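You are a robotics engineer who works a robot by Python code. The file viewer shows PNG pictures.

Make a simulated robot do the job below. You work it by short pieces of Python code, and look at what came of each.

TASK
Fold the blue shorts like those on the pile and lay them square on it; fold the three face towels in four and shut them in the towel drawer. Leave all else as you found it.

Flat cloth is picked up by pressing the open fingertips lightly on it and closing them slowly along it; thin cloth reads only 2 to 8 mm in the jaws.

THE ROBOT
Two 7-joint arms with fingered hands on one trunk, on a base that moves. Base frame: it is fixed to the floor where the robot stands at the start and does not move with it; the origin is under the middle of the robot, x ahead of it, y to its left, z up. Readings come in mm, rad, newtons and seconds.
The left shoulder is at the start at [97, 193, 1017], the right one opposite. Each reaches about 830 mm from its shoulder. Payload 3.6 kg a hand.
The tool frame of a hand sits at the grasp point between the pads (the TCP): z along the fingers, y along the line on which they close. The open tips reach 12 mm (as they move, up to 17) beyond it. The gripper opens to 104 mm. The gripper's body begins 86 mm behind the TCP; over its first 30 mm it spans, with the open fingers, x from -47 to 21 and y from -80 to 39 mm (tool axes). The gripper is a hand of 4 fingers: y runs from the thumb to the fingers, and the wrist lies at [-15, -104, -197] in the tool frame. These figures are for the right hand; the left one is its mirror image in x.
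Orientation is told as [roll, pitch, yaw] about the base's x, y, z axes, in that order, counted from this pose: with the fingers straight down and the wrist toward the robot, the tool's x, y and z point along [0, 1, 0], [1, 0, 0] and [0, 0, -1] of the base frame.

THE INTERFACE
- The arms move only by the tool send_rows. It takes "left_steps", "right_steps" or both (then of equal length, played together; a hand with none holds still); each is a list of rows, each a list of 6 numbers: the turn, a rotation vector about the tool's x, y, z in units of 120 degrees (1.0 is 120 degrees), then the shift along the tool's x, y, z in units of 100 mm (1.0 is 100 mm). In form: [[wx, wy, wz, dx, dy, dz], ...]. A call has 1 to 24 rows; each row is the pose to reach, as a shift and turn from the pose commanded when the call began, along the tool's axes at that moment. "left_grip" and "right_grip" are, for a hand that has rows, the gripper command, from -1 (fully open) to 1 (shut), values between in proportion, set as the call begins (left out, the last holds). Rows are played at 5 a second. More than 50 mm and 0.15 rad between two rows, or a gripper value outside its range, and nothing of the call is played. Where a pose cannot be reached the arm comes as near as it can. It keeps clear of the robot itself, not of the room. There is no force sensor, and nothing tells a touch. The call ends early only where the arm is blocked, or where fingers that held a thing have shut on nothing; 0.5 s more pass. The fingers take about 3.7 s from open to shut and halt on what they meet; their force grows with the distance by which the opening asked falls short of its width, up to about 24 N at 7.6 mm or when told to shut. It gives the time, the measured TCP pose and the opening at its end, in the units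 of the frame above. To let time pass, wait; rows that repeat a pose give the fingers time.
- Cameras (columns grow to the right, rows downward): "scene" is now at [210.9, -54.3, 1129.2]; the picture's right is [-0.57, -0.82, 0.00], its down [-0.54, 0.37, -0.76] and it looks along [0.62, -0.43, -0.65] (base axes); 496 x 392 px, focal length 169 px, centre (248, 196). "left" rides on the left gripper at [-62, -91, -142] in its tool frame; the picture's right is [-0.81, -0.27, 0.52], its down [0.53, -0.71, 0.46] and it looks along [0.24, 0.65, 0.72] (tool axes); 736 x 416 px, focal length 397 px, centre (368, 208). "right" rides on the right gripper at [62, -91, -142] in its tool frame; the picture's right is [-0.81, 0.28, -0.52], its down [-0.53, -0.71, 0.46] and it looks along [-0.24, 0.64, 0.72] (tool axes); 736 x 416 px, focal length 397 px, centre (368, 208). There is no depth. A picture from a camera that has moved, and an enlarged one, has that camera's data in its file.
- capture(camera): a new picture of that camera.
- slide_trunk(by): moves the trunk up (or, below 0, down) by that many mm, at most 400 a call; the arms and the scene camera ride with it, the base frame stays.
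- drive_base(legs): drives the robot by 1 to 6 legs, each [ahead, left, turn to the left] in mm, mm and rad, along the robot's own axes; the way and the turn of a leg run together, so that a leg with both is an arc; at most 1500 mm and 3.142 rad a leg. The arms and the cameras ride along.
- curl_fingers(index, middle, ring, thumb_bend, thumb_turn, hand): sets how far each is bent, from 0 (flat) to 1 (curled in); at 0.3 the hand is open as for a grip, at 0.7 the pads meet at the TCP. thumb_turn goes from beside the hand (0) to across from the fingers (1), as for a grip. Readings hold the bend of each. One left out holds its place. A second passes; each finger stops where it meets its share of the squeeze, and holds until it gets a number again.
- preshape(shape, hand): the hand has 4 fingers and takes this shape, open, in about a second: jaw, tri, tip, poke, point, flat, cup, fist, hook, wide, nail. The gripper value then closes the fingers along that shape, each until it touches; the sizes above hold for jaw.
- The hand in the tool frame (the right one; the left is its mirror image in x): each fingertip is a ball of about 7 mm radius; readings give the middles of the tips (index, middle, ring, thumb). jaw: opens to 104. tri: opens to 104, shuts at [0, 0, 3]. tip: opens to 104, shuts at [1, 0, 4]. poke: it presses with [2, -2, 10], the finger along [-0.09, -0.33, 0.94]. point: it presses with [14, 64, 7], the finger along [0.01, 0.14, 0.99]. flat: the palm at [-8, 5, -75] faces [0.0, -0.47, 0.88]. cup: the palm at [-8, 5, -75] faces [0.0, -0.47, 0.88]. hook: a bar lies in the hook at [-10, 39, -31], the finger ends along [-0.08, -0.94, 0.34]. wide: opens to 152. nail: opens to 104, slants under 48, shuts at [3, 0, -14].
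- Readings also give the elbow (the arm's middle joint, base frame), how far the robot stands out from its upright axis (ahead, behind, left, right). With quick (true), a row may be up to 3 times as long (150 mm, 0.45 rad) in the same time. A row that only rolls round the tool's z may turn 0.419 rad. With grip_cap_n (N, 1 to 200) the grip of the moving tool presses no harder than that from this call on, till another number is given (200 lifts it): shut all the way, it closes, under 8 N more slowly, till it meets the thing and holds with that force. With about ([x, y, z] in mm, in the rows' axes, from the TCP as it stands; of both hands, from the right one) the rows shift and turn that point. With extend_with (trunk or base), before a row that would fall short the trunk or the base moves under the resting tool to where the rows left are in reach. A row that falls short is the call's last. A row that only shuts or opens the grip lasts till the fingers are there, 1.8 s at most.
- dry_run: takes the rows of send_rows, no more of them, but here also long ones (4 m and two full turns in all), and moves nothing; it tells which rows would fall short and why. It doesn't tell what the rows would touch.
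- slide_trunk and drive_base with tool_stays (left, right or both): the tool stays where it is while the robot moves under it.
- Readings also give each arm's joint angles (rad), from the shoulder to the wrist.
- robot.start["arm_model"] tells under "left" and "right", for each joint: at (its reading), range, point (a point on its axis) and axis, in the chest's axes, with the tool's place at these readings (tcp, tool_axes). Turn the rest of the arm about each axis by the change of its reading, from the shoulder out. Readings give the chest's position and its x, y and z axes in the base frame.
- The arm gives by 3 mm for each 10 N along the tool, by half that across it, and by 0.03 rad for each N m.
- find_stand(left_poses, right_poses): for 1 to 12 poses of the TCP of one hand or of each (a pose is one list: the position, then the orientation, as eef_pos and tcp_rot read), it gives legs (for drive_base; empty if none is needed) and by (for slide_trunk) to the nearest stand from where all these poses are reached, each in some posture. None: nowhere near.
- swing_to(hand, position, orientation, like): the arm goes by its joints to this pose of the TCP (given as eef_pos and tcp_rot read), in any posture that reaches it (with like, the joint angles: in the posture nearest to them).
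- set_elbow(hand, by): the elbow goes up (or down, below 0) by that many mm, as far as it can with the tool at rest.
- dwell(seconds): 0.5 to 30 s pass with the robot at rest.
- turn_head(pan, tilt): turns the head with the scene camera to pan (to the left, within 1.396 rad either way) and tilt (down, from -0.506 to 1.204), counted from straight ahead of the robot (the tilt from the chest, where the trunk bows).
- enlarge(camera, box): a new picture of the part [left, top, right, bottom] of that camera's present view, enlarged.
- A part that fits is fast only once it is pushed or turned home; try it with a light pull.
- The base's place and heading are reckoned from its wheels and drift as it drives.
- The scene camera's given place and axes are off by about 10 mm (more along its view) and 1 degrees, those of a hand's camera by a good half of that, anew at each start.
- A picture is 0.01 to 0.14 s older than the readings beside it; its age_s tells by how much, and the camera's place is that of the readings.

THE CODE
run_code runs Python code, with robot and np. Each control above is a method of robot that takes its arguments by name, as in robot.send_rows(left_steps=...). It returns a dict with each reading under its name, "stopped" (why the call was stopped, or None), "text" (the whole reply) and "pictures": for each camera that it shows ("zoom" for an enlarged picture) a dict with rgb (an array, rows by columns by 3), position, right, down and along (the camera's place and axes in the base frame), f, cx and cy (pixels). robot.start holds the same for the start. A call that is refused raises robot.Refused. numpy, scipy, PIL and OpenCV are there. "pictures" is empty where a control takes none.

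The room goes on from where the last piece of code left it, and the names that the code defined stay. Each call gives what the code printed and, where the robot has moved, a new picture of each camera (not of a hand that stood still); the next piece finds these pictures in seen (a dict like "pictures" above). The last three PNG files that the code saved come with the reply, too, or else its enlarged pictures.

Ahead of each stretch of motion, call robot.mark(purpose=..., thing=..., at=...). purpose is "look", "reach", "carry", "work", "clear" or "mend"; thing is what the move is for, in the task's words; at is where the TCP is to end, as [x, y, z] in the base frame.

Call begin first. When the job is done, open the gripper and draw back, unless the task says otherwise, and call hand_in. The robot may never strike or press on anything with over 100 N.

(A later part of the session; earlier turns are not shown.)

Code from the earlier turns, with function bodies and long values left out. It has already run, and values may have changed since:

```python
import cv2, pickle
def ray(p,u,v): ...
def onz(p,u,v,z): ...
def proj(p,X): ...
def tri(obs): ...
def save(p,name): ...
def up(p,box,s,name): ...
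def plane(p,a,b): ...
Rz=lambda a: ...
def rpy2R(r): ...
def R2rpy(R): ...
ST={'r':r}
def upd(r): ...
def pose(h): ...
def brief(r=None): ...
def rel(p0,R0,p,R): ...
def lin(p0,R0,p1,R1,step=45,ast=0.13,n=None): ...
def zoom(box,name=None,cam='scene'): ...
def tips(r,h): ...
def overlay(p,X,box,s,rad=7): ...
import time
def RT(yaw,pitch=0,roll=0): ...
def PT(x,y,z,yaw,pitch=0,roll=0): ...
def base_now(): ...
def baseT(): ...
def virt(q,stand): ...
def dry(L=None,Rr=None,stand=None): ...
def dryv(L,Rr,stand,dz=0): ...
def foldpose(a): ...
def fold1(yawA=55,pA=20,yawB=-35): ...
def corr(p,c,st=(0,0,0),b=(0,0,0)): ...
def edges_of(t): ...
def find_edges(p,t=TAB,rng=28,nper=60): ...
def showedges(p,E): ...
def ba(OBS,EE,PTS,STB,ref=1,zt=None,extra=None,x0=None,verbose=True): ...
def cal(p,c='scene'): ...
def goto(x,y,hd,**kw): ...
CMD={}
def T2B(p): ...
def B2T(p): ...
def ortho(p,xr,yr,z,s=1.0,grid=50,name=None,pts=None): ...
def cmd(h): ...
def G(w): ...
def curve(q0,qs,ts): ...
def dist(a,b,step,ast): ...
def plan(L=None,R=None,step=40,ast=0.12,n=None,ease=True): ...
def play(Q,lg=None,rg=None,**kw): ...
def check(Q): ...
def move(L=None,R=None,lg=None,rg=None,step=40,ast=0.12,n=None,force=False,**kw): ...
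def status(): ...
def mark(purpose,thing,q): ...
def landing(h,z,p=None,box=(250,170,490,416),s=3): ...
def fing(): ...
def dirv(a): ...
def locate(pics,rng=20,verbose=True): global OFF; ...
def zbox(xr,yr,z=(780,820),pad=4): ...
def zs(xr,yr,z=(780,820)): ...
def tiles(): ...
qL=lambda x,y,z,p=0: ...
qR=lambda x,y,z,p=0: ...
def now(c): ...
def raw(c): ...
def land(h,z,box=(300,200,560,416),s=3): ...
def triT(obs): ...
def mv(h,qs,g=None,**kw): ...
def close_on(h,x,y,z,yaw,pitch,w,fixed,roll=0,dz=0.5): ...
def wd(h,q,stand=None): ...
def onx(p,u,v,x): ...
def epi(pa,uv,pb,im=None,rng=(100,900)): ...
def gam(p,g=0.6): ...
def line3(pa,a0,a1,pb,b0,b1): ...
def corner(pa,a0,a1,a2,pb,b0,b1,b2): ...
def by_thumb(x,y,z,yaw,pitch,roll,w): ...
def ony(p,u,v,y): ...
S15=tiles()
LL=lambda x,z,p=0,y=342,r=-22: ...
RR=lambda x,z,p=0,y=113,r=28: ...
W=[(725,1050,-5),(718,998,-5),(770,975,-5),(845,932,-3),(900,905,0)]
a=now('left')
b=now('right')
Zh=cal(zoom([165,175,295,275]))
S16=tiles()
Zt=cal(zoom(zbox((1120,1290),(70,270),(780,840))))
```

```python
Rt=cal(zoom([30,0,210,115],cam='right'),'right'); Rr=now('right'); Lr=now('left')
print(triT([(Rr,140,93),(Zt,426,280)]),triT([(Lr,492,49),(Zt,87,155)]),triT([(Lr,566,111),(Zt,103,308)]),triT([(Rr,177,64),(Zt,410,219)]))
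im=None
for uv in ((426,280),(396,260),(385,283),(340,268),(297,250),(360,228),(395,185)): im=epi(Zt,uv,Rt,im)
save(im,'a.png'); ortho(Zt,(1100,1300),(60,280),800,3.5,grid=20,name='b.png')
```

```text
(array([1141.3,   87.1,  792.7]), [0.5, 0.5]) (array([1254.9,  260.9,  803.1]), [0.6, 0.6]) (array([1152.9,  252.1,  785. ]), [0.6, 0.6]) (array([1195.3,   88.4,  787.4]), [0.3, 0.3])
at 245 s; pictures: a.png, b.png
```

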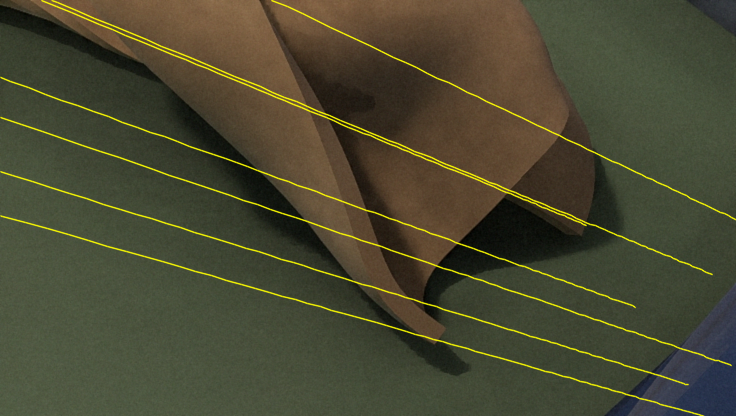

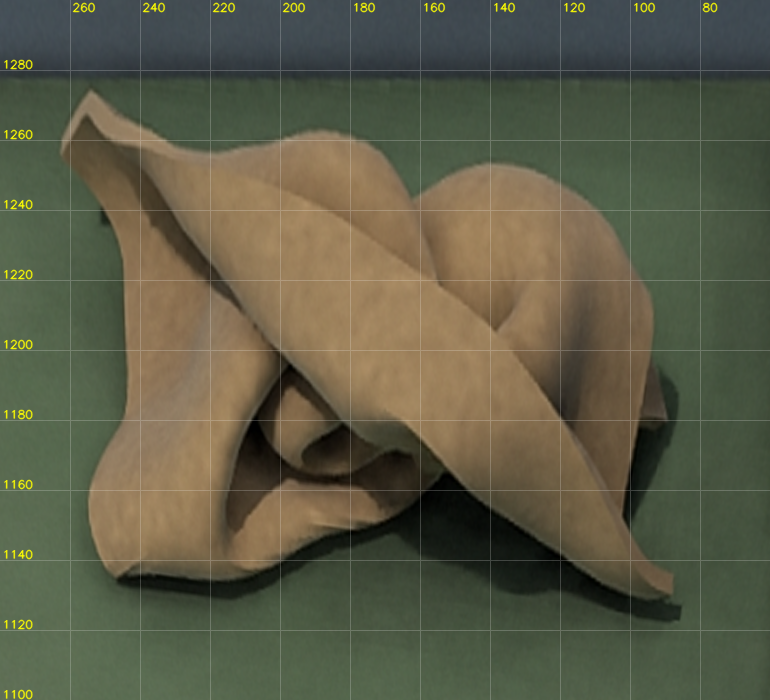

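```python
mark('reach','the tan face towel',PT(1158,115,797,-31))
mv('left',[PT(1120,200,900,-22),PT(1156,118,850,-31),PT(1158,115,797,-31)],g=G(50),step=30)
a=zoom([280,190,560,400],cam='left')
mark('work','the tan face towel',PT(1140,140,880,-25))
mv('left',[PT(1158,115,797,-31)],g=1,n=10,grip_cap_n=12); fing()
mv('left',[PT(1155,120,830,-31),PT(1135,145,900,-25,0,-10)],step=20); fing()
b=zoom([280,190,560,400],cam='left'); save(np.hstack([a['rgb'],b['rgb']]),'a.png')
```

```text
left: T[1159.1  113.3  802.5] err[ 1.1 -1.7  5.5] w=48.9 tipz[799.5 799.2 803.  798.1] elbow[844.3 355.4 985. ]
right: T[1013.1  -98.9  929.7] err[0. 0. 0.] w=32.2 tipz[926.3 926.3 930.5 926.5] elbow[ 705.6 -318.6 1115. ]
left: T[1159.2  113.6  801.6] err[ 1.2 -1.4  4.6] w=0.0 tipz[796.1 798.4 802.6 797.4] elbow[844.6 354.4 986. ]
right: T[1013.3  -99.   929.6] err[0. 0. 0.] w=32.2 tipz[926.1 926.1 930.3 926.5] elbow[ 705.6 -318.6 1115. ]
L [[-4.6, 3.8, 5.5], [11.9, 1.9, 3.3], [27.0, -0.8, -0.8], [1.1, -9.9, 4.1]] [0.69, 0.71, 0.72, 0.7, 1.0] [0.009, -0.007, -0.883]
R [[6.1, 24.1, 3.4], [-11.4, 23.5, 3.4], [-27.1, 24.6, -0.8], [0.3, -24.2, 3.2]] [0.57, 0.57, 0.57, 0.58, 1.0] [0.0, 0.004, -0.335]
left: T[1135.3  145.3  901.2] err[0.3 0.3 1.2] w=0.0 tipz[896.6 896.  896.2 896.9] elbow[ 847.3  407.3 1003. ]
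right: T[1013.8  -98.9  929.4] err[0. 0. 0.] w=32.2 tipz[925.9 925.9 930.1 926.3] elbow[ 705.6 -318.6 1116. ]
L [[-4.6, 3.8, 5.5], [12.3, 2.7, 3.2], [26.9, -2.4, 0.4], [1.1, -9.9, 4.1]] [0.69, 0.71, 0.72, 0.7, 1.0] [-0.171, -0.003, -0.775]
R [[6.1, 24.1, 3.4], [-11.4, 23.5, 3.4], [-27.1, 24.6, -0.8], [0.3, -24.2, 3.2]] [0.57, 0.57, 0.57, 0.58, 1.0] [0.0, 0.004, -0.335]
at 255 s; pictures: scene, left, a.png
```

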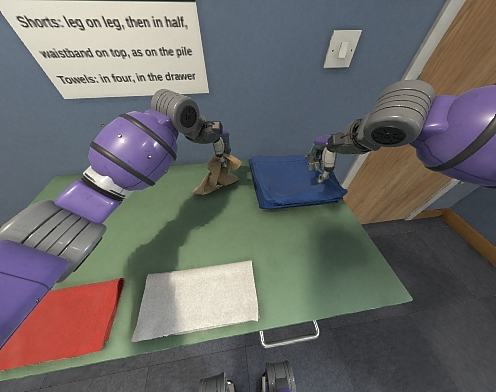

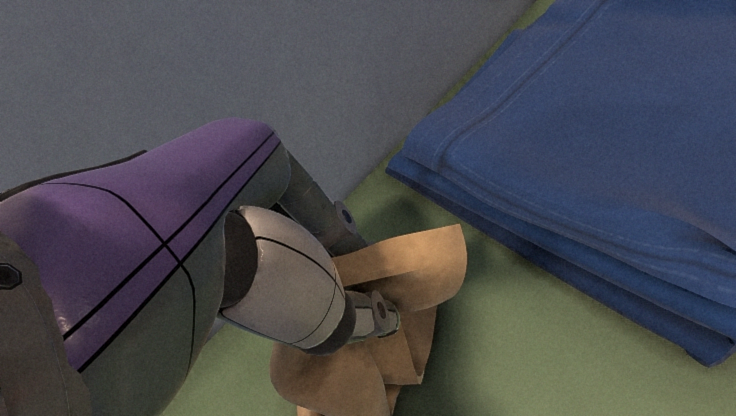

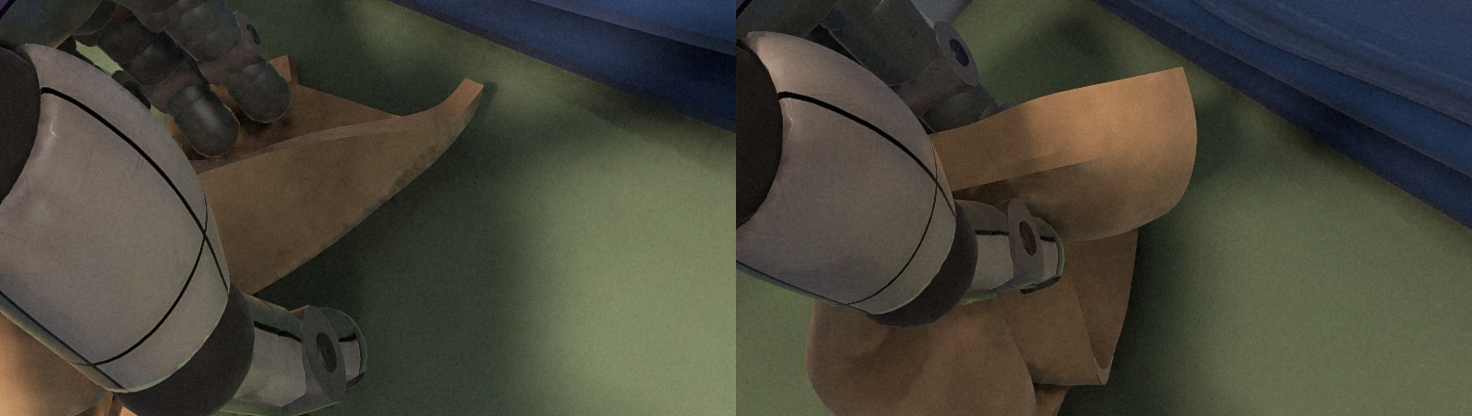

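```python
mark('work','the tan face towel',PT(880,-10,1190,-10,5,-45))
mv('left',[PT(1110,170,1030,-20,3,-30),PT(1040,200,1195,-10,5,-45)],step=25); fing()
Zh=cal(zoom([140,20,340,240])); save(gam(Zh,.8),'a.png')
```

```text
left: T[1039.   199.6 1195.1] err[-1.  -0.4  0.1] w=0.0 tipz[1194.8 1184.4 1175.6 1190.6] elbow[ 846.2  476.8 1068. ]
right: T[1013.8  -98.9  929.3] err[0. 0. 0.] w=32.2 tipz[925.8 925.8 930.  926.2] elbow[ 705.6 -318.6 1115. ]
L [[-4.6, 3.8, 5.5], [12.3, 2.7, 3.2], [26.9, -2.4, 0.4], [1.1, -9.9, 4.1]] [0.69, 0.71, 0.72, 0.7, 1.0] [-0.787, -0.089, -0.515]
R [[6.1, 24.1, 3.4], [-11.4, 23.5, 3.4], [-27.1, 24.6, -0.8], [0.3, -24.2, 3.2]] [0.57, 0.57, 0.57, 0.58, 1.0] [0.0, 0.004, -0.335]
at 258 s; pictures: scene, left, a.png
```

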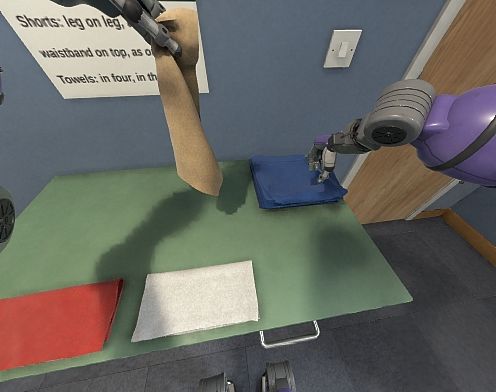

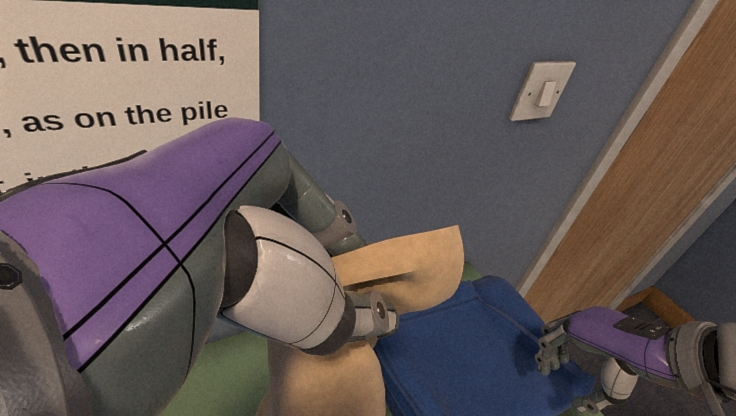

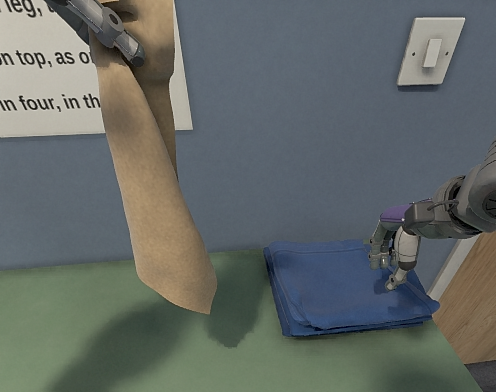

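```python
mark('carry','the tan face towel',PT(862,-30,1195,-10,5,-45))
goto(307,-80,0); S17=tiles(); locate(S17); status()
q=PT(850,-190,990,0,0,72)
mark('reach','the tan face towel',q)
mv('right',[q],g=G(42),step=45,ast=0.14)
time.sleep(1.5)
```

```text
drive None (array([312.1, -63.2]), np.float64(-0.03255716066116908))
locate [-6.4 -6.7 -0.1] {'back': 35, 'right': 52, 'left': 9, 'front': 55} med 0.99
locate [-0.3 -0.1 -0. ] {'back': 11, 'right': 50, 'left': 10, 'front': 56} med 0.86
left: T[ 855.5  -26.8 1195. ] err[0. 0. 0.] w=0.0 tipz[1194.7 1184.3 1175.5 1190.5] elbow[ 663.2  251.2 1068. ]
right: T[ 828.5 -325.5  929.2] err[0. 0. 0.] w=32.2 tipz[925.7 925.7 929.9 926.1] elbow[ 518.8 -544.6 1115. ]
left: T[ 854.8  -27.8 1195.3] err[0. 0. 0.] w=0.0 tipz[1195.  1184.6 1175.9 1190.8] elbow[ 663.6  250.2 1068. ]
right: T[ 849.5 -190.7  989.6] err[-0.5 -0.7 -0.4] w=40.6 tipz[994.3 977.8 963.8 988.9] elbow[ 504.2 -542.2 1058. ]
at 263 s; pictures: scene, right, left, 447_zoom.png, 448_zoom.png
```

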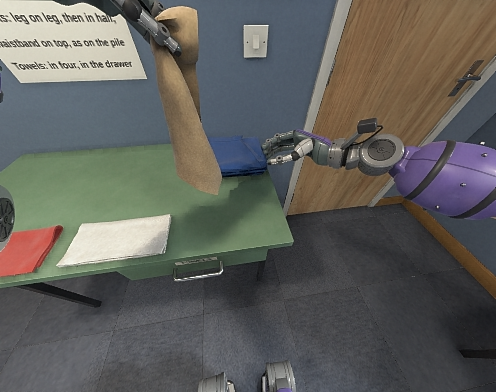

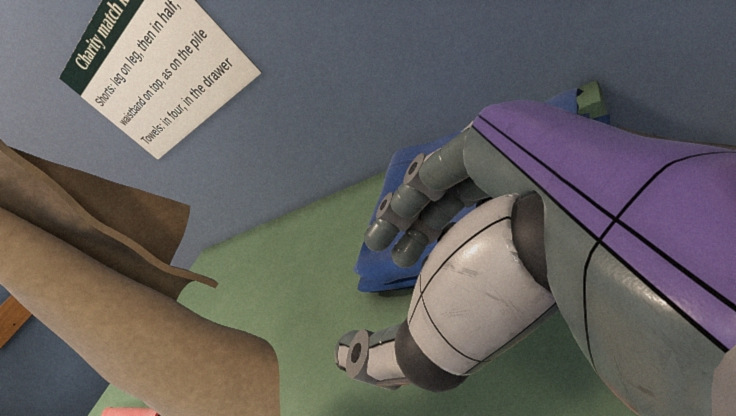

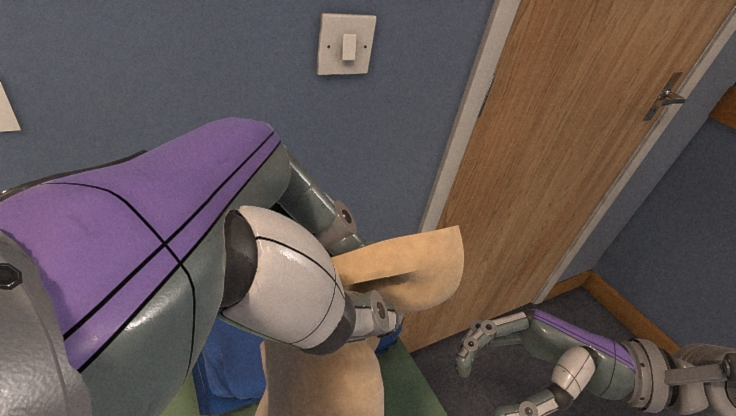

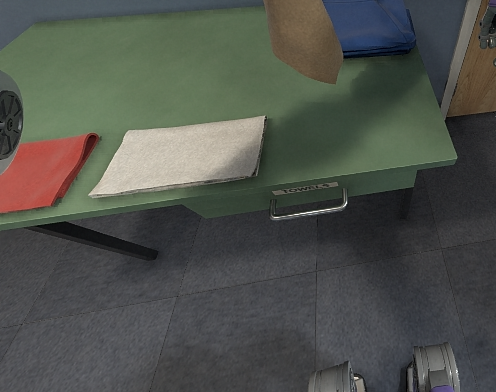

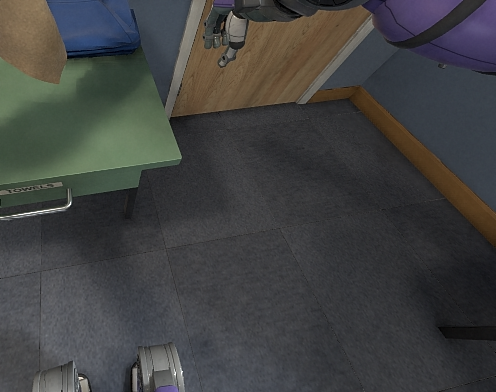

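```python
Rr=now('right'); Zh=cal(zoom([140,70,290,220])); save(gam(Zh,.8),'a.png'); save(Rr,'b.png')
```

```text
at 264 s; pictures: a.png, b.png
```

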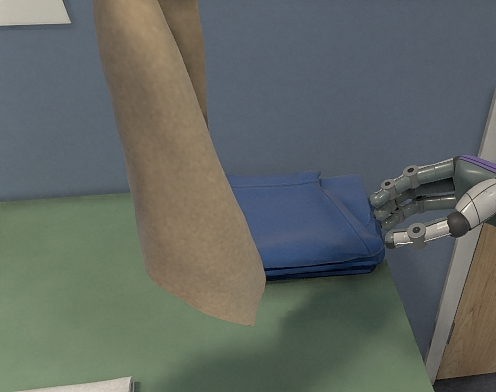

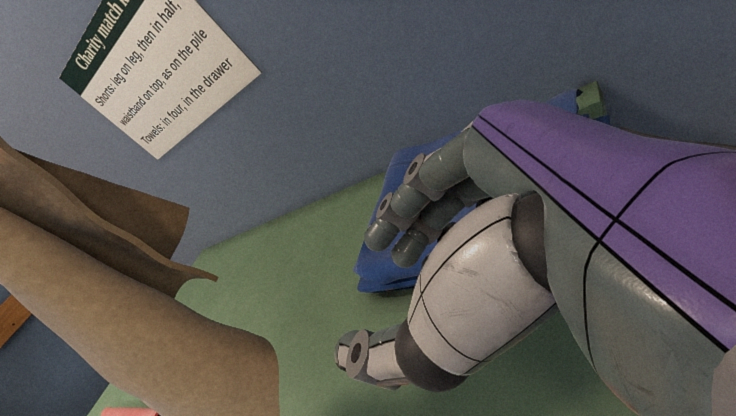

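```python
RrA=now('right'); save(cv2.resize(RrA['rgb'][170:370,120:320],None,fx=3,fy=3,interpolation=cv2.INTER_CUBIC),'a.png')
for x in (840,860,880,900,920): print(onx(RrA,218,278,x),proj(Zh,T2B(onx(RrA,218,278,x))))
print(triT([(RrA,272,343),(Zh,265,285)]),triT([(now('left'),459,226),(now('scene'),197,9)]))
```

```text
[ 840.  -122.9 1034.3] [320.5 185.7]
[ 860.   -77.9 1018.1] [267.5 194.4]
[ 880.   -32.9 1001.9] [219.8 202.3]
[900.   12.1 985.7] [176.6 209.4]
[920.   57.1 969.5] [137.3 215.9]
(array([844.1, -62.5, 943.6]), [13.4, 13.4]) (array([ 852.4,  -65.7, 1228.9]), [0.3, 0.3])
at 264 s; pictures: a.png
```

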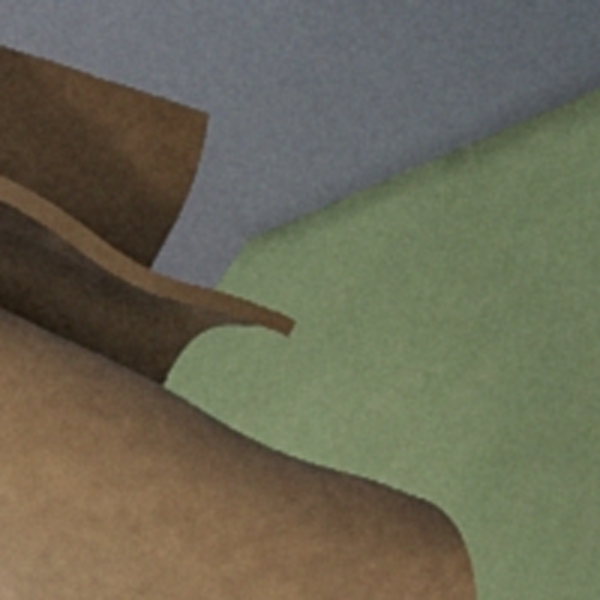

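```python
RrA=now('right'); RzA=cal(zoom([120,190,320,340],cam='right'),'right')
q=PT(884,-85,1008,-8,0,82)
mark('reach','the tan face towel',q)
mv('right',[q],step=25)
RrB=now('right'); save(np.hstack([RzA['rgb'],RrB['rgb']]),'a.png')
```

```text
left: T[ 854.8  -27.9 1195.2] err[0. 0. 0.] w=0.0 tipz[1194.9 1184.5 1175.8 1190.7] elbow[ 663.6  250.2 1068. ]
right: T[ 883.4  -85.5 1008.1] err[-0.6 -0.5  0.1] w=40.8 tipz[1013.6  996.5  981.3 1007.9] elbow[ 602.2 -485.9 1134. ]
at 266 s; pictures: scene, right, a.png
```

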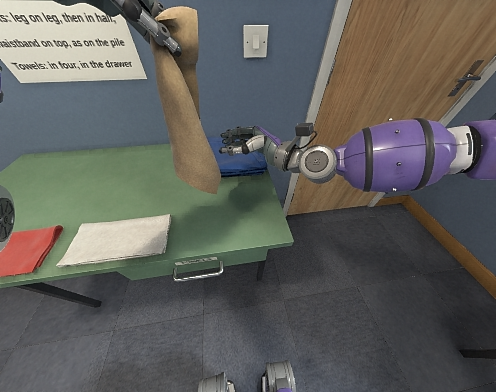

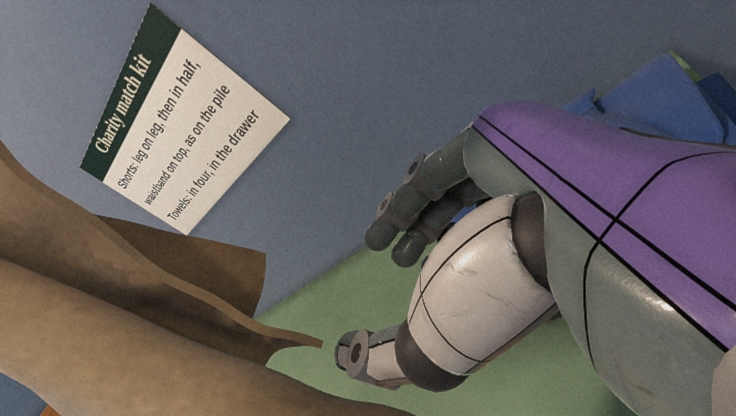

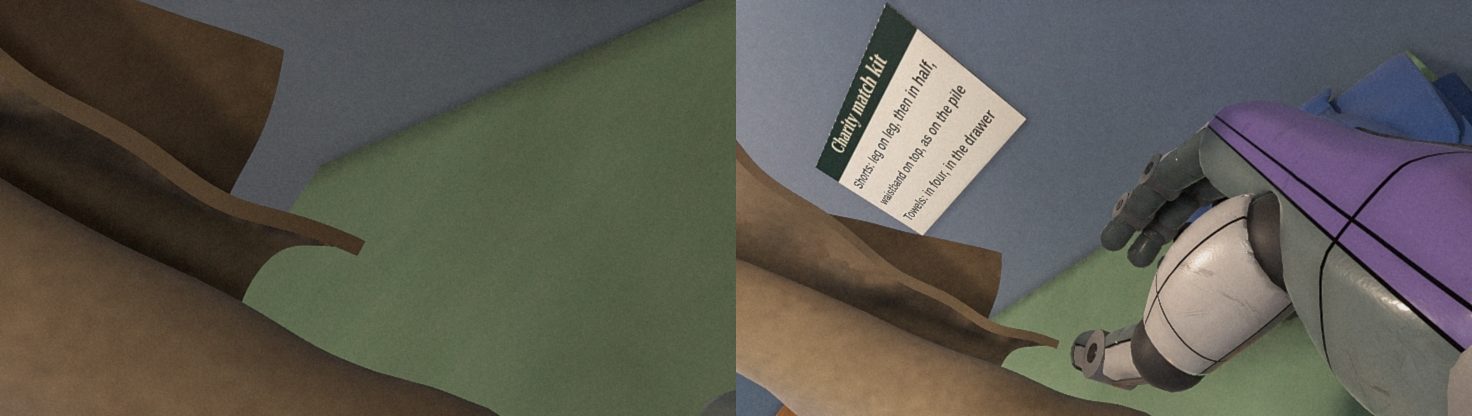

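```python
RzB=cal(zoom([200,260,400,410],cam='right'),'right')
print(triT([(RzA,361,248),(RrB,322,344)]),triT([(RzA,283,50),(RrB,266,253)]))
im=None
for uv in ((361,248),(320,228),(280,215),(235,207),(150,150),(290,246),(255,272)): im=epi(RzA,uv,RzB,im,rng=(200,500))
save(im,'a.png')
```

```text
(array([880.1, -28.5, 999.6]), [0.8, 0.8]) (array([ 921.7,  -11.4, 1043.9]), [0.0, 0.0])
at 266 s; pictures: a.png
```

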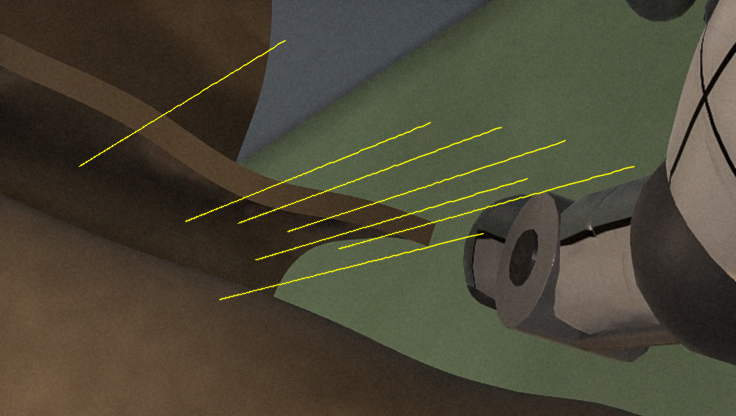

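```python
for a,b in (((320,228),(362,210)),((280,215),(303,199)),((235,207),(262,189)),((150,150),(160,117)),((290,246),(315,243)),((255,272),(277,286))): print(triT([(RzA,*a),(RzB,*b)]))
print('lobe silhouette')
for uv in ((300,312),(360,340),(430,375)):
    print([ony(RzB,*uv,y) for y in (-50,-30,-10,10)])
```

```text
(array([ 885.2,  -13.2, 1007.3]), [0.3, 0.3])
(array([ 886.5,   -2.4, 1015.6]), [0.1, 0.1])
(array([ 873.6,  -21.3, 1031.4]), [0.1, 0.1])
(array([ 866.1,  -38.8, 1058.4]), [0.0, 0.0])
(array([ 885.1,    8. , 1005.2]), [0.1, 0.1])
(array([ 875.1,   12.2, 1008. ]), [0.1, 0.1])
lobe silhouette
[array([ 844.5,  -50. , 1028.8]), array([ 853.5,  -30. , 1019.9]), array([ 862.6,  -10. , 1010.9]), array([ 871.6,   10. , 1002. ])]
[array([ 845.1,  -50. , 1017.8]), array([ 854.2,  -30. , 1007.5]), array([863.3, -10. , 997.1]), array([872.4,  10. , 986.7])]
[array([ 845.6,  -50. , 1004.2]), array([854.7, -30. , 992. ]), array([863.9, -10. , 979.8]), array([873. ,  10. , 967.6])]
at 266 s; pictures: none, as the robot has not moved
```

```python
q=PT(881,-14,1016,0,0,78)
mark('reach','the tan face towel',q)
mv('right',[PT(880,-52,1016,-2,0,80),q],g=G(32),step=14)
a=zoom([230,190,470,400],cam='right'); save(gam(a,.8),'a.png')
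```

```text
left: T[ 854.8  -27.9 1195.3] err[0. 0. 0.] w=0.0 tipz[1195.  1184.6 1175.9 1190.8] elbow[ 663.6  250.2 1068. ]
right: T[ 880.   -14.9 1016.2] err[-1.  -0.9  0.2] w=32.2 tipz[1021.4 1004.7  989.9 1015.4] elbow[ 638.6 -441.5 1151. ]
at 268 s; pictures: scene, right, a.png
```

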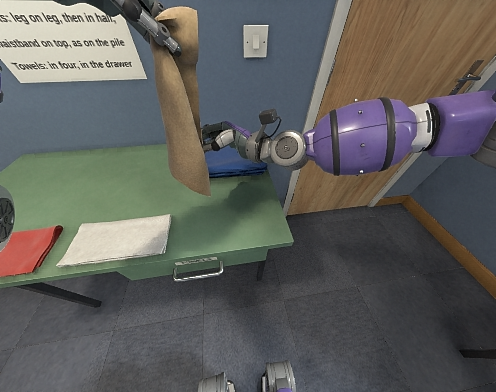

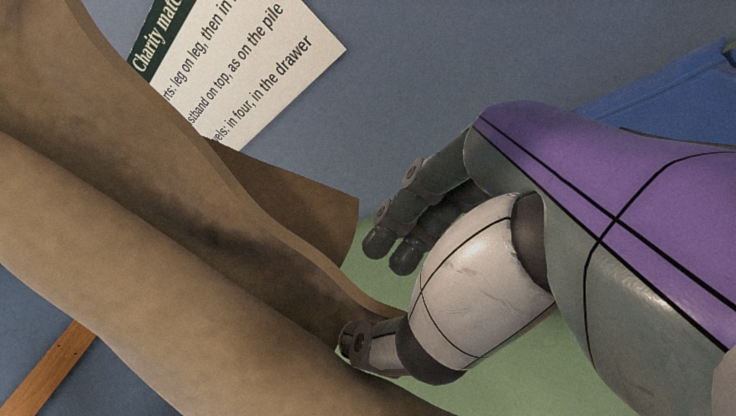

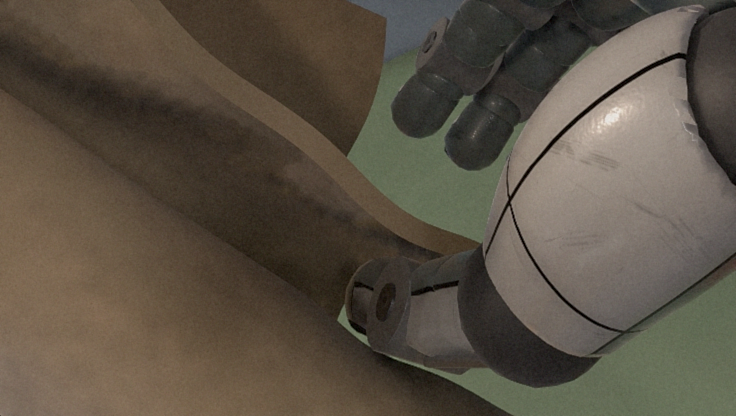

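```python
Rr=now('right')
for x in (866,873,880): print([onx(Rr,*uv,x) for uv in ((340,270),(370,299),(400,313))])
mark('work','the tan face towel',q)
mv('right',[PT(879,-12,1016,0,0,78)],g=1,n=7,grip_cap_n=12); fing()
a=zoom([230,190,470,400],cam='right'); save(gam(a,.8),'a.png')
```

```text
[array([ 866. ,  -28.2, 1049.2]), array([ 866. ,  -25. , 1029.7]), array([ 866. ,  -30.1, 1017.2])]
[array([ 873. ,  -17.9, 1043.3]), array([ 873. ,  -14.3, 1021.9]), array([ 873. ,  -19.9, 1008.3])]
[array([ 880. ,   -7.5, 1037.3]), array([ 880. ,   -3.7, 1014.2]), array([880. ,  -9.7, 999.3])]
left: T[ 854.8  -27.8 1195.2] err[0. 0. 0.] w=0.0 tipz[1194.9 1184.5 1175.8 1190.7] elbow[ 663.6  250.2 1068. ]
right: T[ 878.5  -12.4 1016.2] err[-0.5 -0.4  0.2] w=0.0 tipz[1019.7 1004.5  990.  1014.7] elbow[ 640.1 -439.8 1153. ]
L [[-4.6, 3.8, 5.5], [12.3, 2.7, 3.2], [26.9, -2.4, 0.4], [1.1, -9.9, 4.1]] [0.69, 0.71, 0.72, 0.7, 1.0] [-0.785, -0.089, -0.518]
R [[4.6, 4.8, 5.0], [-10.9, 1.5, 5.0], [-26.7, 0.9, 0.4], [-0.7, -8.5, 3.6]] [0.68, 0.71, 0.72, 0.7, 1.0] [1.365, -0.004, -0.332]
at 272 s; pictures: scene, right, a.png
```

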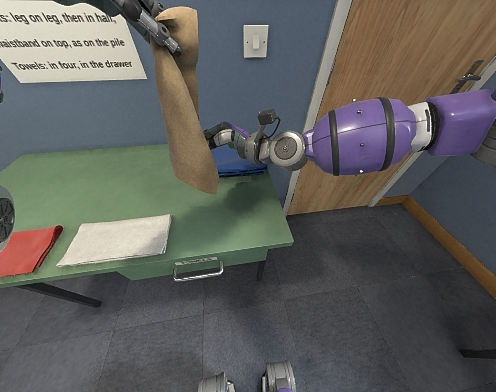

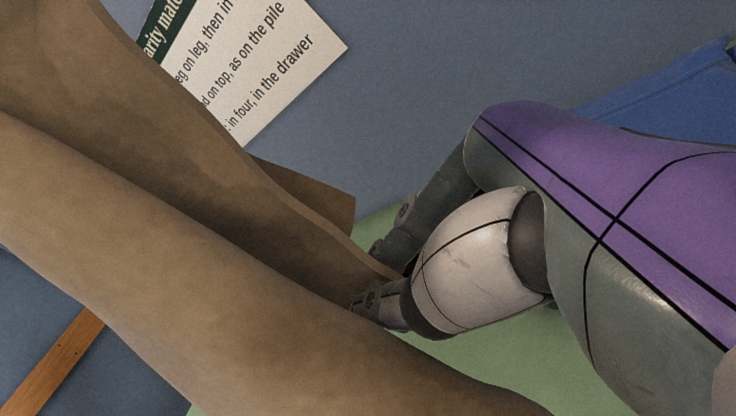

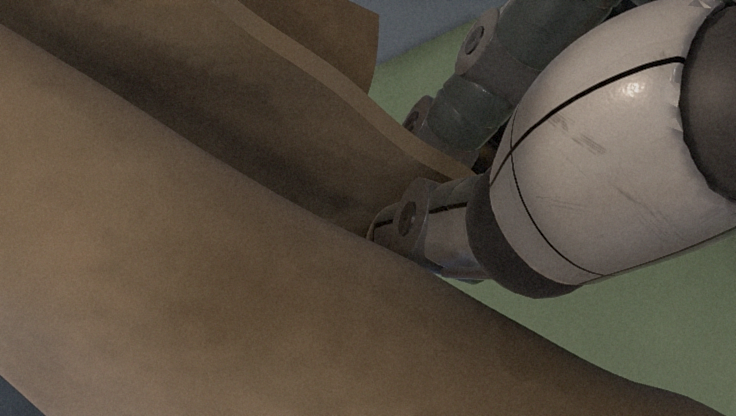

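```python
mark('work','the tan face towel',PT(860,-175,1140,0,0,15))
move(L=[PT(857,5,1165,-5,3,-58),PT(860,35,1115,0,0,-70)],R=[PT(872,-110,1050,0,0,50),PT(860,-175,1140,0,0,12)],step=25,ast=0.12); fing()
Zh=cal(zoom([110,30,330,250])); save(gam(Zh,.8),'a.png')
```

```text
NOT MOVED: right hand would fall short: row 6 (row 6: joint 1, 3, 5 at its end (1 is at the shoulder); short by 21.0 mm and 0.122 rad; another posture of the arm reaches the last pose
L [[-4.6, 3.8, 5.5], [12.3, 2.7, 3.2], [26.9, -2.4, 0.4], [1.1, -9.9, 4.1]] [0.69, 0.71, 0.72, 0.7, 1.0] [-0.785, -0.089, -0.518]
R [[4.6, 4.8, 5.0], [-10.9, 1.5, 5.0], [-26.7, 0.9, 0.4], [-0.7, -8.5, 3.6]] [0.68, 0.71, 0.72, 0.7, 1.0] [1.365, -0.004, -0.332]
at 272 s; pictures: scene, a.png
```

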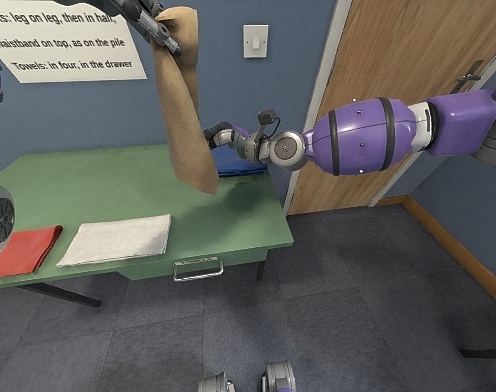

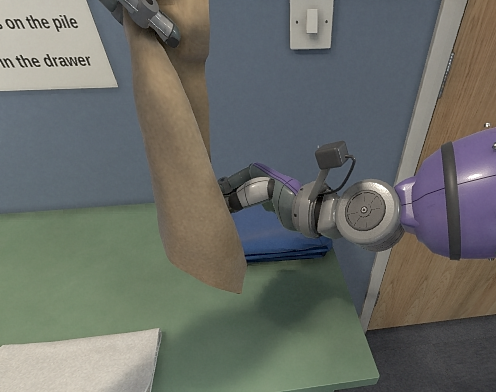

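```python
print(ST['r']['right_joint angles'])
for mid,end in (((872,-110,1050,0,0,62),(860,-175,1140,0,0,30)),((880,-110,1050,5,8,55),(870,-175,1130,0,10,15)),((890,-110,1040,10,0,55),(880,-175,1120,0,0,15)),((872,-90,1060,0,0,60),(860,-150,1150,0,8,15))):
    print(check(plan(L=[PT(857,5,1165,-5,3,-58),PT(860,35,1115,0,0,-70)],R=[PT(*mid),PT(*end)],step=25)))
```

```text
[2.246, 0.679, -2.04, 1.861, 2.368, 0.325, 0.707]
every row is in reach
every row is in reach
every row is in reach
every row is in reach
at 272 s; pictures: scene
```

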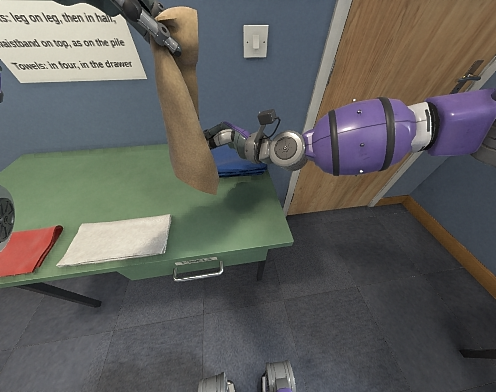

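```python
Rw_=[PT(880,-110,1050,5,8,55),PT(870,-175,1130,0,10,15),PT(870,-130,1195,0,8,-15),PT(870,-130,1195,90,8,-15),PT(830,-200,1110,0,0,10),PT(720,-200,1000,0,-5,10),PT(900,-200,905,0,0,10),PT(750,-200,810,0,35,10)]
print(dry(Rr=Rw_))
mark('work','the tan face towel',PT(870,-175,1130,0,10,15))
move(L=[PT(860,5,1160,-5,3,-58),PT(868,35,1105,0,0,-70)],R=Rw_[:2],step=25,ast=0.1); print(ST['r']['right_joint angles'])
Zh=cal(zoom([110,30,330,250])); save(gam(Zh,.8),'a.png')
```

```text
right hand would fall short: row 2, 3, 4 (row 2: joint 1, 3 at its end (1 is at the shoulder); short by 81.0 mm and 0.576 rad; another posture of the arm reaches the last pose; with extend_with the robot looks for a place from which the rows are in reach)
left: T[ 867.1   30.8 1105. ] err[-0.9 -4.2 -0. ] w=0.0 tipz[1108.4 1092.1 1079.5 1102.7] elbow[579.1 276.9 941. ]
right: T[ 868.6 -174.  1130.4] err[-1.4  1.   0.4] w=0.0 tipz[1127.7 1123.1 1123.4 1124.9] elbow[ 551.3 -464.4 1301. ]
[2.957, 0.777, -2.094, 1.937, 1.475, -0.892, 1.306]
at 275 s; pictures: scene, right, left, a.png
```

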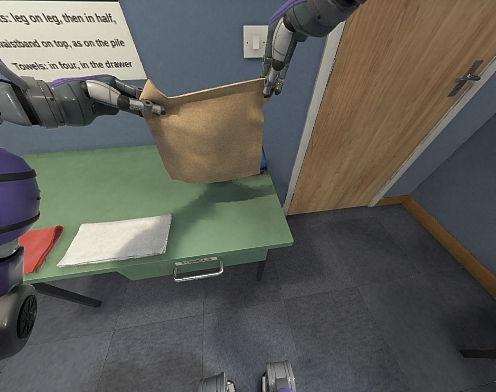

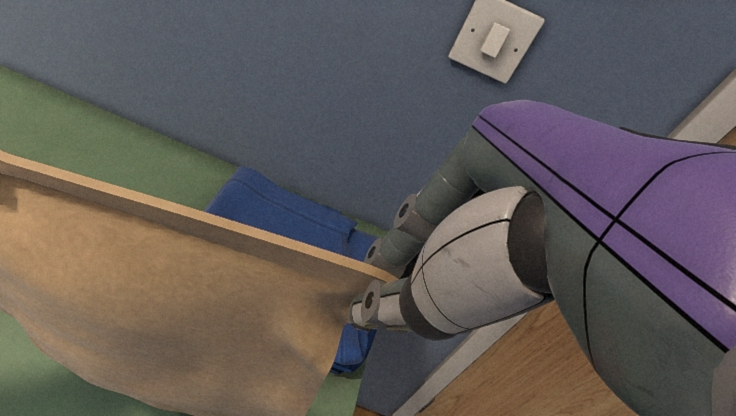

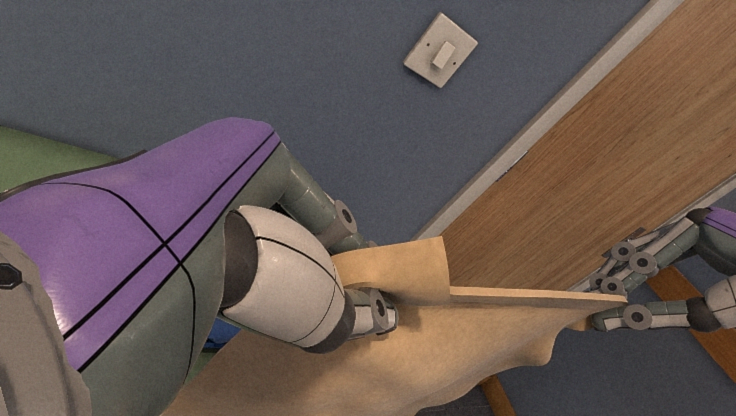

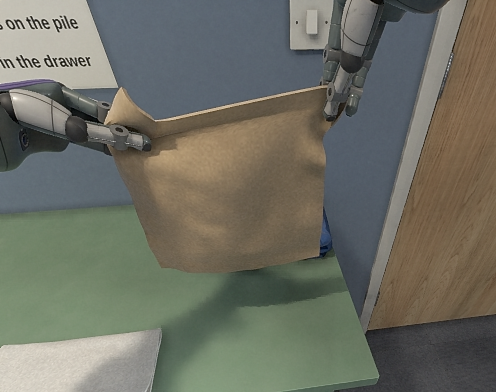

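```python
mark('mend','the tan face towel',PT(870,-68,1020,0,0,-88))
mv('left',[PT(868,15,1100,0,0,-72)],n=2)
upd(robot.set_elbow(hand='right',by=-140)); print(ST['r']['stopped'],ST['r']['right_joint angles']); CMD.pop('right',None); status()
move(L=[PT(870,-15,1055,0,0,-82),PT(870,-68,1020,0,0,-88)],R=[PT(870,-160,1168,0,9,0),PT(870,-140,1195,0,8,-15)],step=22,ast=0.09); print(ST['r']['right_joint angles'])
```

```text
left: T[ 867.8   14.9 1100.2] err[-0.2 -0.1  0.2] w=0.0 tipz[1103.8 1087.3 1074.5 1097.7] elbow[578.3 267.1 933. ]
right: T[ 869.3 -176.  1130.7] err[-0.7 -1.   0.7] w=0.0 tipz[1127.9 1123.4 1123.7 1123.8] elbow[ 550.3 -464.8 1301. ]
None [2.189, 0.798, -1.108, 1.932, 1.175, -1.454, 1.147]
left: T[ 867.9   14.9 1100.5] err[-0.1 -0.1  0.5] w=0.0 tipz[1104.1 1087.6 1074.8 1098. ] elbow[579.2 267.4 932. ]
right: T[ 869.1 -175.5 1130.2] err[0. 0. 0.] w=0.0 tipz[1127.5 1122.9 1123.2 1123.3] elbow[ 616.5 -469.3 1161. ]
left: T[ 869.6  -68.7 1020.3] err[-0.4 -0.7  0.3] w=0.0 tipz[1025.5 1008.   993.4 1018.9] elbow[526.2 188.6 858. ]
right: T[ 869.8 -140.4 1193.3] err[-0.2 -0.4 -1.7] w=0.0 tipz[1188.  1191.6 1200.  1187.1] elbow[ 649.1 -356.2 1264. ]
[2.555, 0.391, -1.368, 1.602, 1.159, -1.829, 0.986]
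at 280 s; pictures: scene, right, left
```

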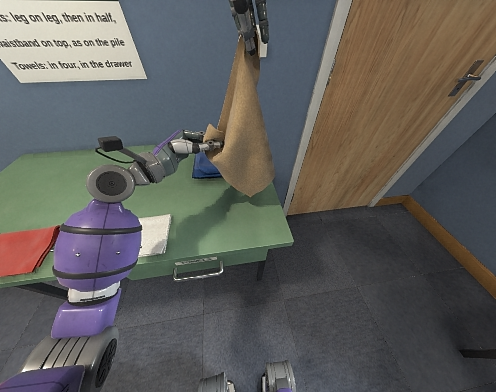

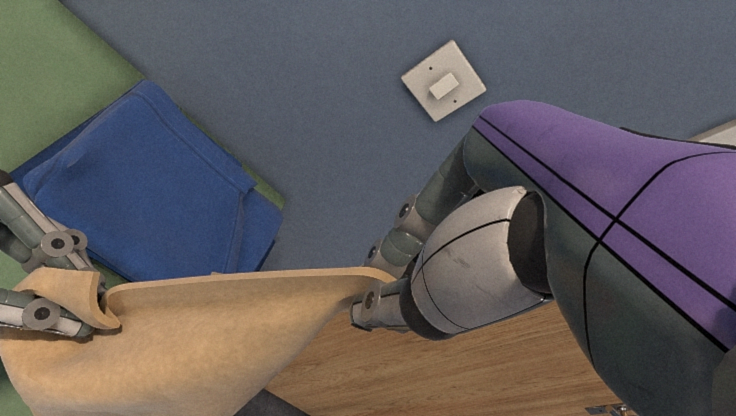

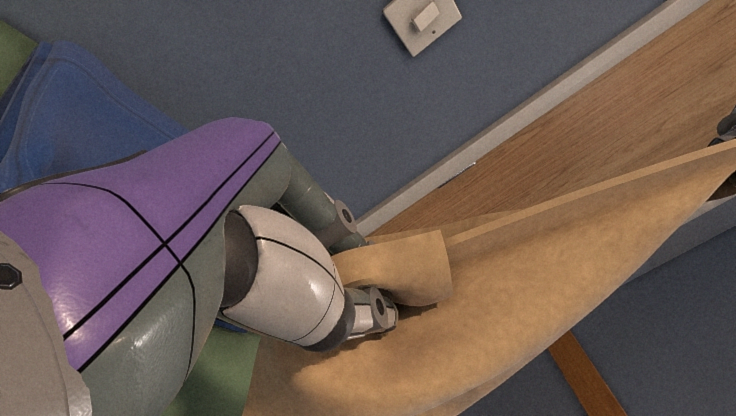

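```python
mark('mend','the tan face towel',PT(870,0,985,0,0,-85))
mv('left',[PT(870,-66,1021,0,0,-88)],g=G(46),n=6)
mv('left',[PT(870,-30,1008,0,0,-87),PT(870,5,985,0,0,-85)],step=16)
upd(robot.dwell(seconds=2.0))
Lr=now('left'); Zh=cal(zoom([180,100,300,220])); save(np.hstack([gam(Zh,.8),Lr['rgb'][24:,236:]]),'a.png')
```

```text
left: T[ 870.   -66.5 1021.1] err[-0.  -0.5  0.1] w=44.9 tipz[1026.6 1010.4  993.3 1020.4] elbow[526.8 189.9 859. ]
right: T[ 869.7 -140.6 1194.7] err[-0.3 -0.6 -0.3] w=0.0 tipz[1189.4 1192.9 1201.3 1188.5] elbow[ 649.5 -357.2 1265. ]
left: T[869.9   4.7 984.6] err[-0.1 -0.3 -0.4] w=44.9 tipz[989.9 973.7 956.9 983.7] elbow[505.4 230.1 862. ]
right: T[ 869.7 -140.6 1194.7] err[-0.3 -0.6 -0.3] w=0.0 tipz[1189.4 1192.9 1201.3 1188.5] elbow[ 649.5 -357.2 1265. ]
at 286 s; pictures: scene, left, a.png
```

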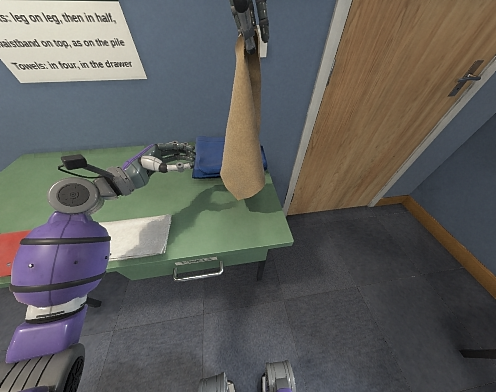

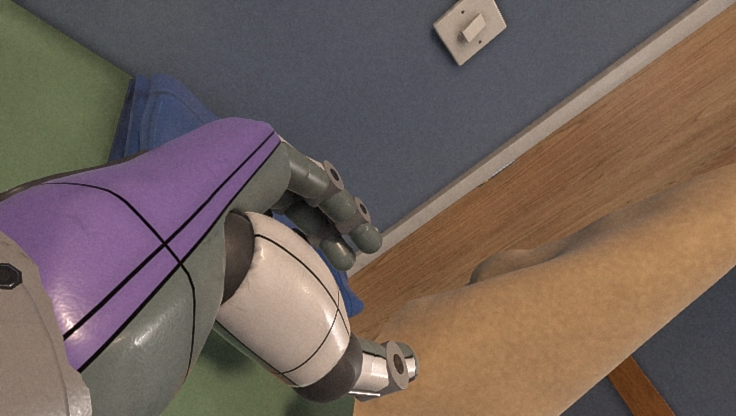

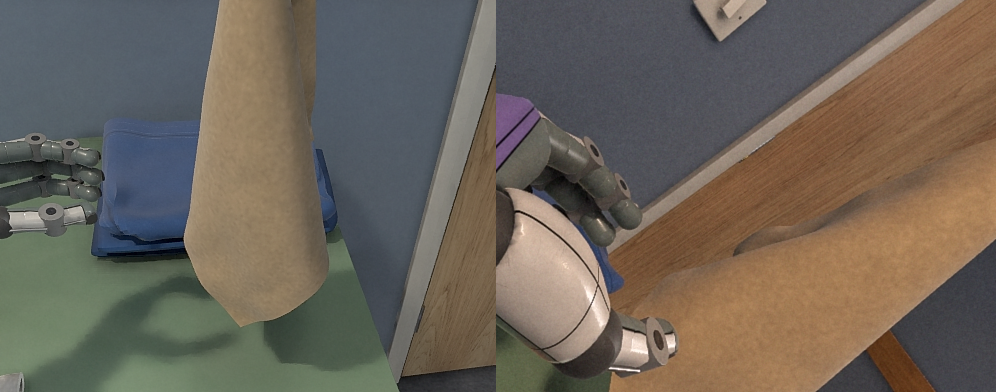

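```python
mark('work','the tan face towel',PT(870,-110,1200,125,8,-18))
move(L=[PT(885,25,1005,-20,0,-85)],R=[PT(870,-110,1200,125,8,-18)],lg=G(42),ast=0.12)
upd(robot.dwell(seconds=2.5)); print(ST['r']['right_joint angles'])
Lr=now('left'); Zh=cal(zoom([170,90,300,230])); save(gam(Zh,.8),'a.png')
```

```text
left: T[ 884.7   24.8 1004.9] err[-0.3 -0.2 -0.1] w=43.0 tipz[1010.6  994.5  976.8 1004.6] elbow[579.6 235.8 914. ]
right: T[ 870.1 -110.3 1199.6] err[ 0.1 -0.3 -0.4] w=0.0 tipz[1194.1 1198.5 1207.5 1191.9] elbow[ 679.  -320.4 1214. ]
[2.323, 0.255, -0.904, 0.764, 2.026, -1.874, -1.405]
at 294 s; pictures: scene, right, left, a.png
```

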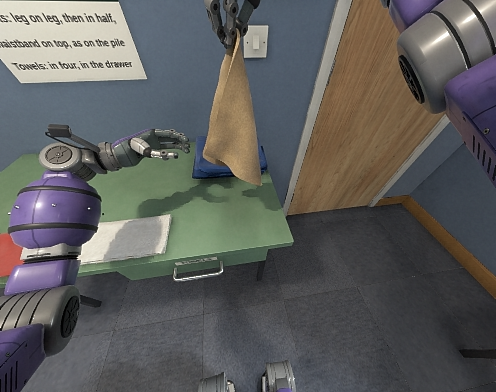

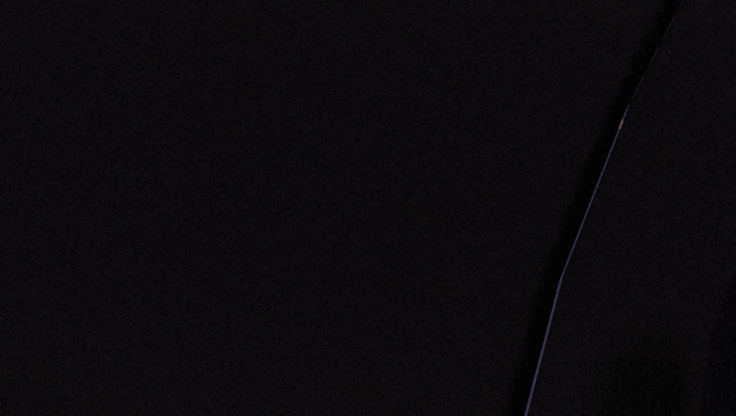

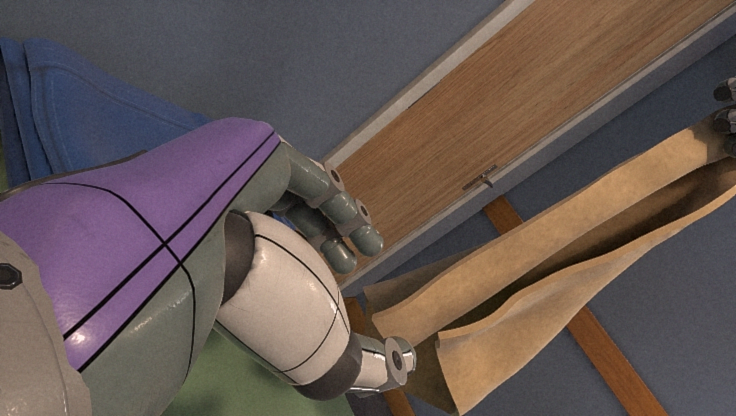

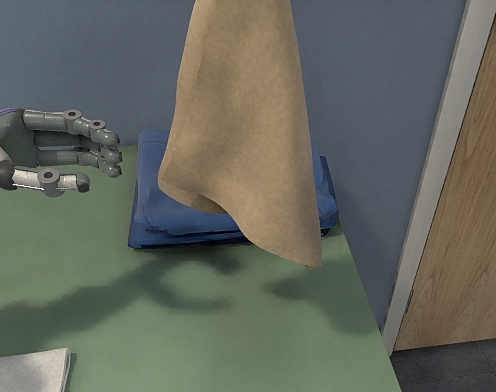

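```python
Lr=now('left'); Lz=cal(zoom([360,250,600,416],cam='left'),'left'); Zh=cal(zoom([190,105,270,185]))
save(np.hstack([gam(Zh,.8),Lz['rgb'][:392]]),'a.png')
```

```text
at 295 s; pictures: a.png
```

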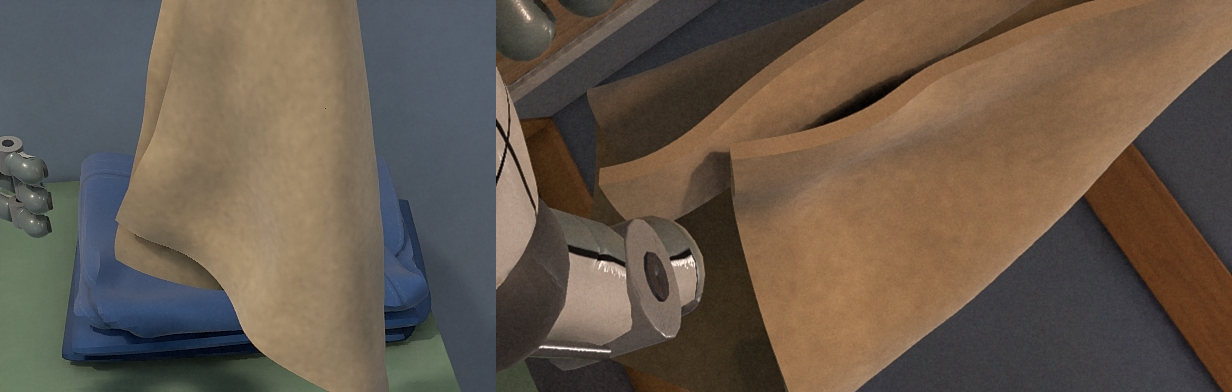

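```python
c,e1,e2,n=corner(Lz,(235,152),(370,116),(255,290),Zh,(116,220),(152,148),(185,256))
c2=corner(Lz,(104,180),(190,135),(130,222),Zh,(116,260),(133,175),(170,281))
print('pinch',c+20*e1+18*e2)
im=None
for uv in ((135,178),(152,148),(165,95),(150,238),(185,256)): im=epi(Zh,uv,Lz,im)
save(im,'a.png')
```

```text
c [ 870.01  -30.82 1004.62] [2.1, 2.1] e1 [-0.24 -0.48  0.84] 0.93 e2 [-0.28 -0.84 -0.46] 0.82 angle 86 n [ 0.94 -0.34  0.06]
c [879.49 -25.31 975.39] [2.4, 2.4] e1 [-0.04 -0.33  0.94] 0.97 e2 [-0.19 -0.89 -0.42] 0.5 angle 95 n [ 0.98 -0.2  -0.02]
pinch [ 860.3  -55.6 1013.1]
at 295 s; pictures: a.png
```

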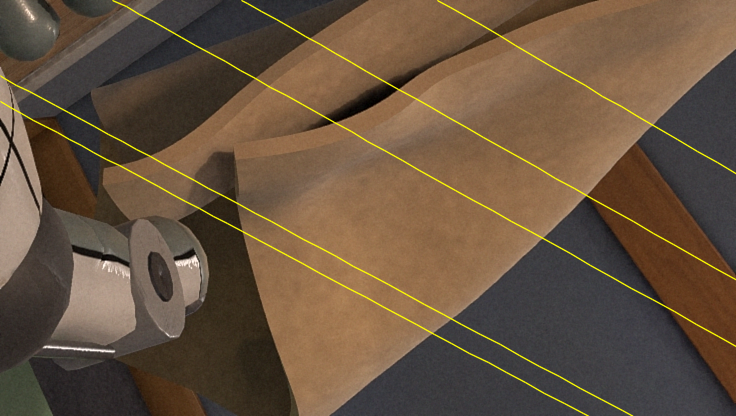

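```python
mark('reach','the tan face towel',PT(864,-52,1014,-15,0,-85))
mv('left',[PT(842,0,972,-15,0,-85),PT(836,-39,970,-15,0,-85)],g=G(40),step=16)
a=now('left')
mv('left',[PT(852,-44,971,-15,0,-85),PT(866,-47,980,-15,0,-85),PT(866,-52,1014,-15,0,-85)],step=10)
Lr=now('left'); Zh=cal(zoom([190,105,270,185])); save(np.hstack([a['rgb'][24:,236:],gam(Zh,.8),Lr['rgb'][24:,236:]]),'a.png')
```

```text
left: T[836.  -39.4 969.9] err[-0.  -0.4 -0.1] w=40.8 tipz[975.8 957.8 941.5 968.8] elbow[519.8 216.1 865. ]
right: T[ 870.2 -110.4 1199.5] err[ 0.2 -0.4 -0.5] w=0.0 tipz[1194.  1198.4 1207.4 1191.8] elbow[ 679.  -320.4 1214. ]
left: T[ 865.6  -52.4 1014.1] err[-0.4 -0.4  0.1] w=40.8 tipz[1020.  1002.   985.7 1013. ] elbow[560.1 209.9 887. ]
right: T[ 870.2 -110.4 1199.5] err[ 0.2 -0.4 -0.5] w=0.0 tipz[1194.  1198.4 1207.4 1191.8] elbow[ 679.  -320.4 1214. ]
at 299 s; pictures: scene, left, a.png
```

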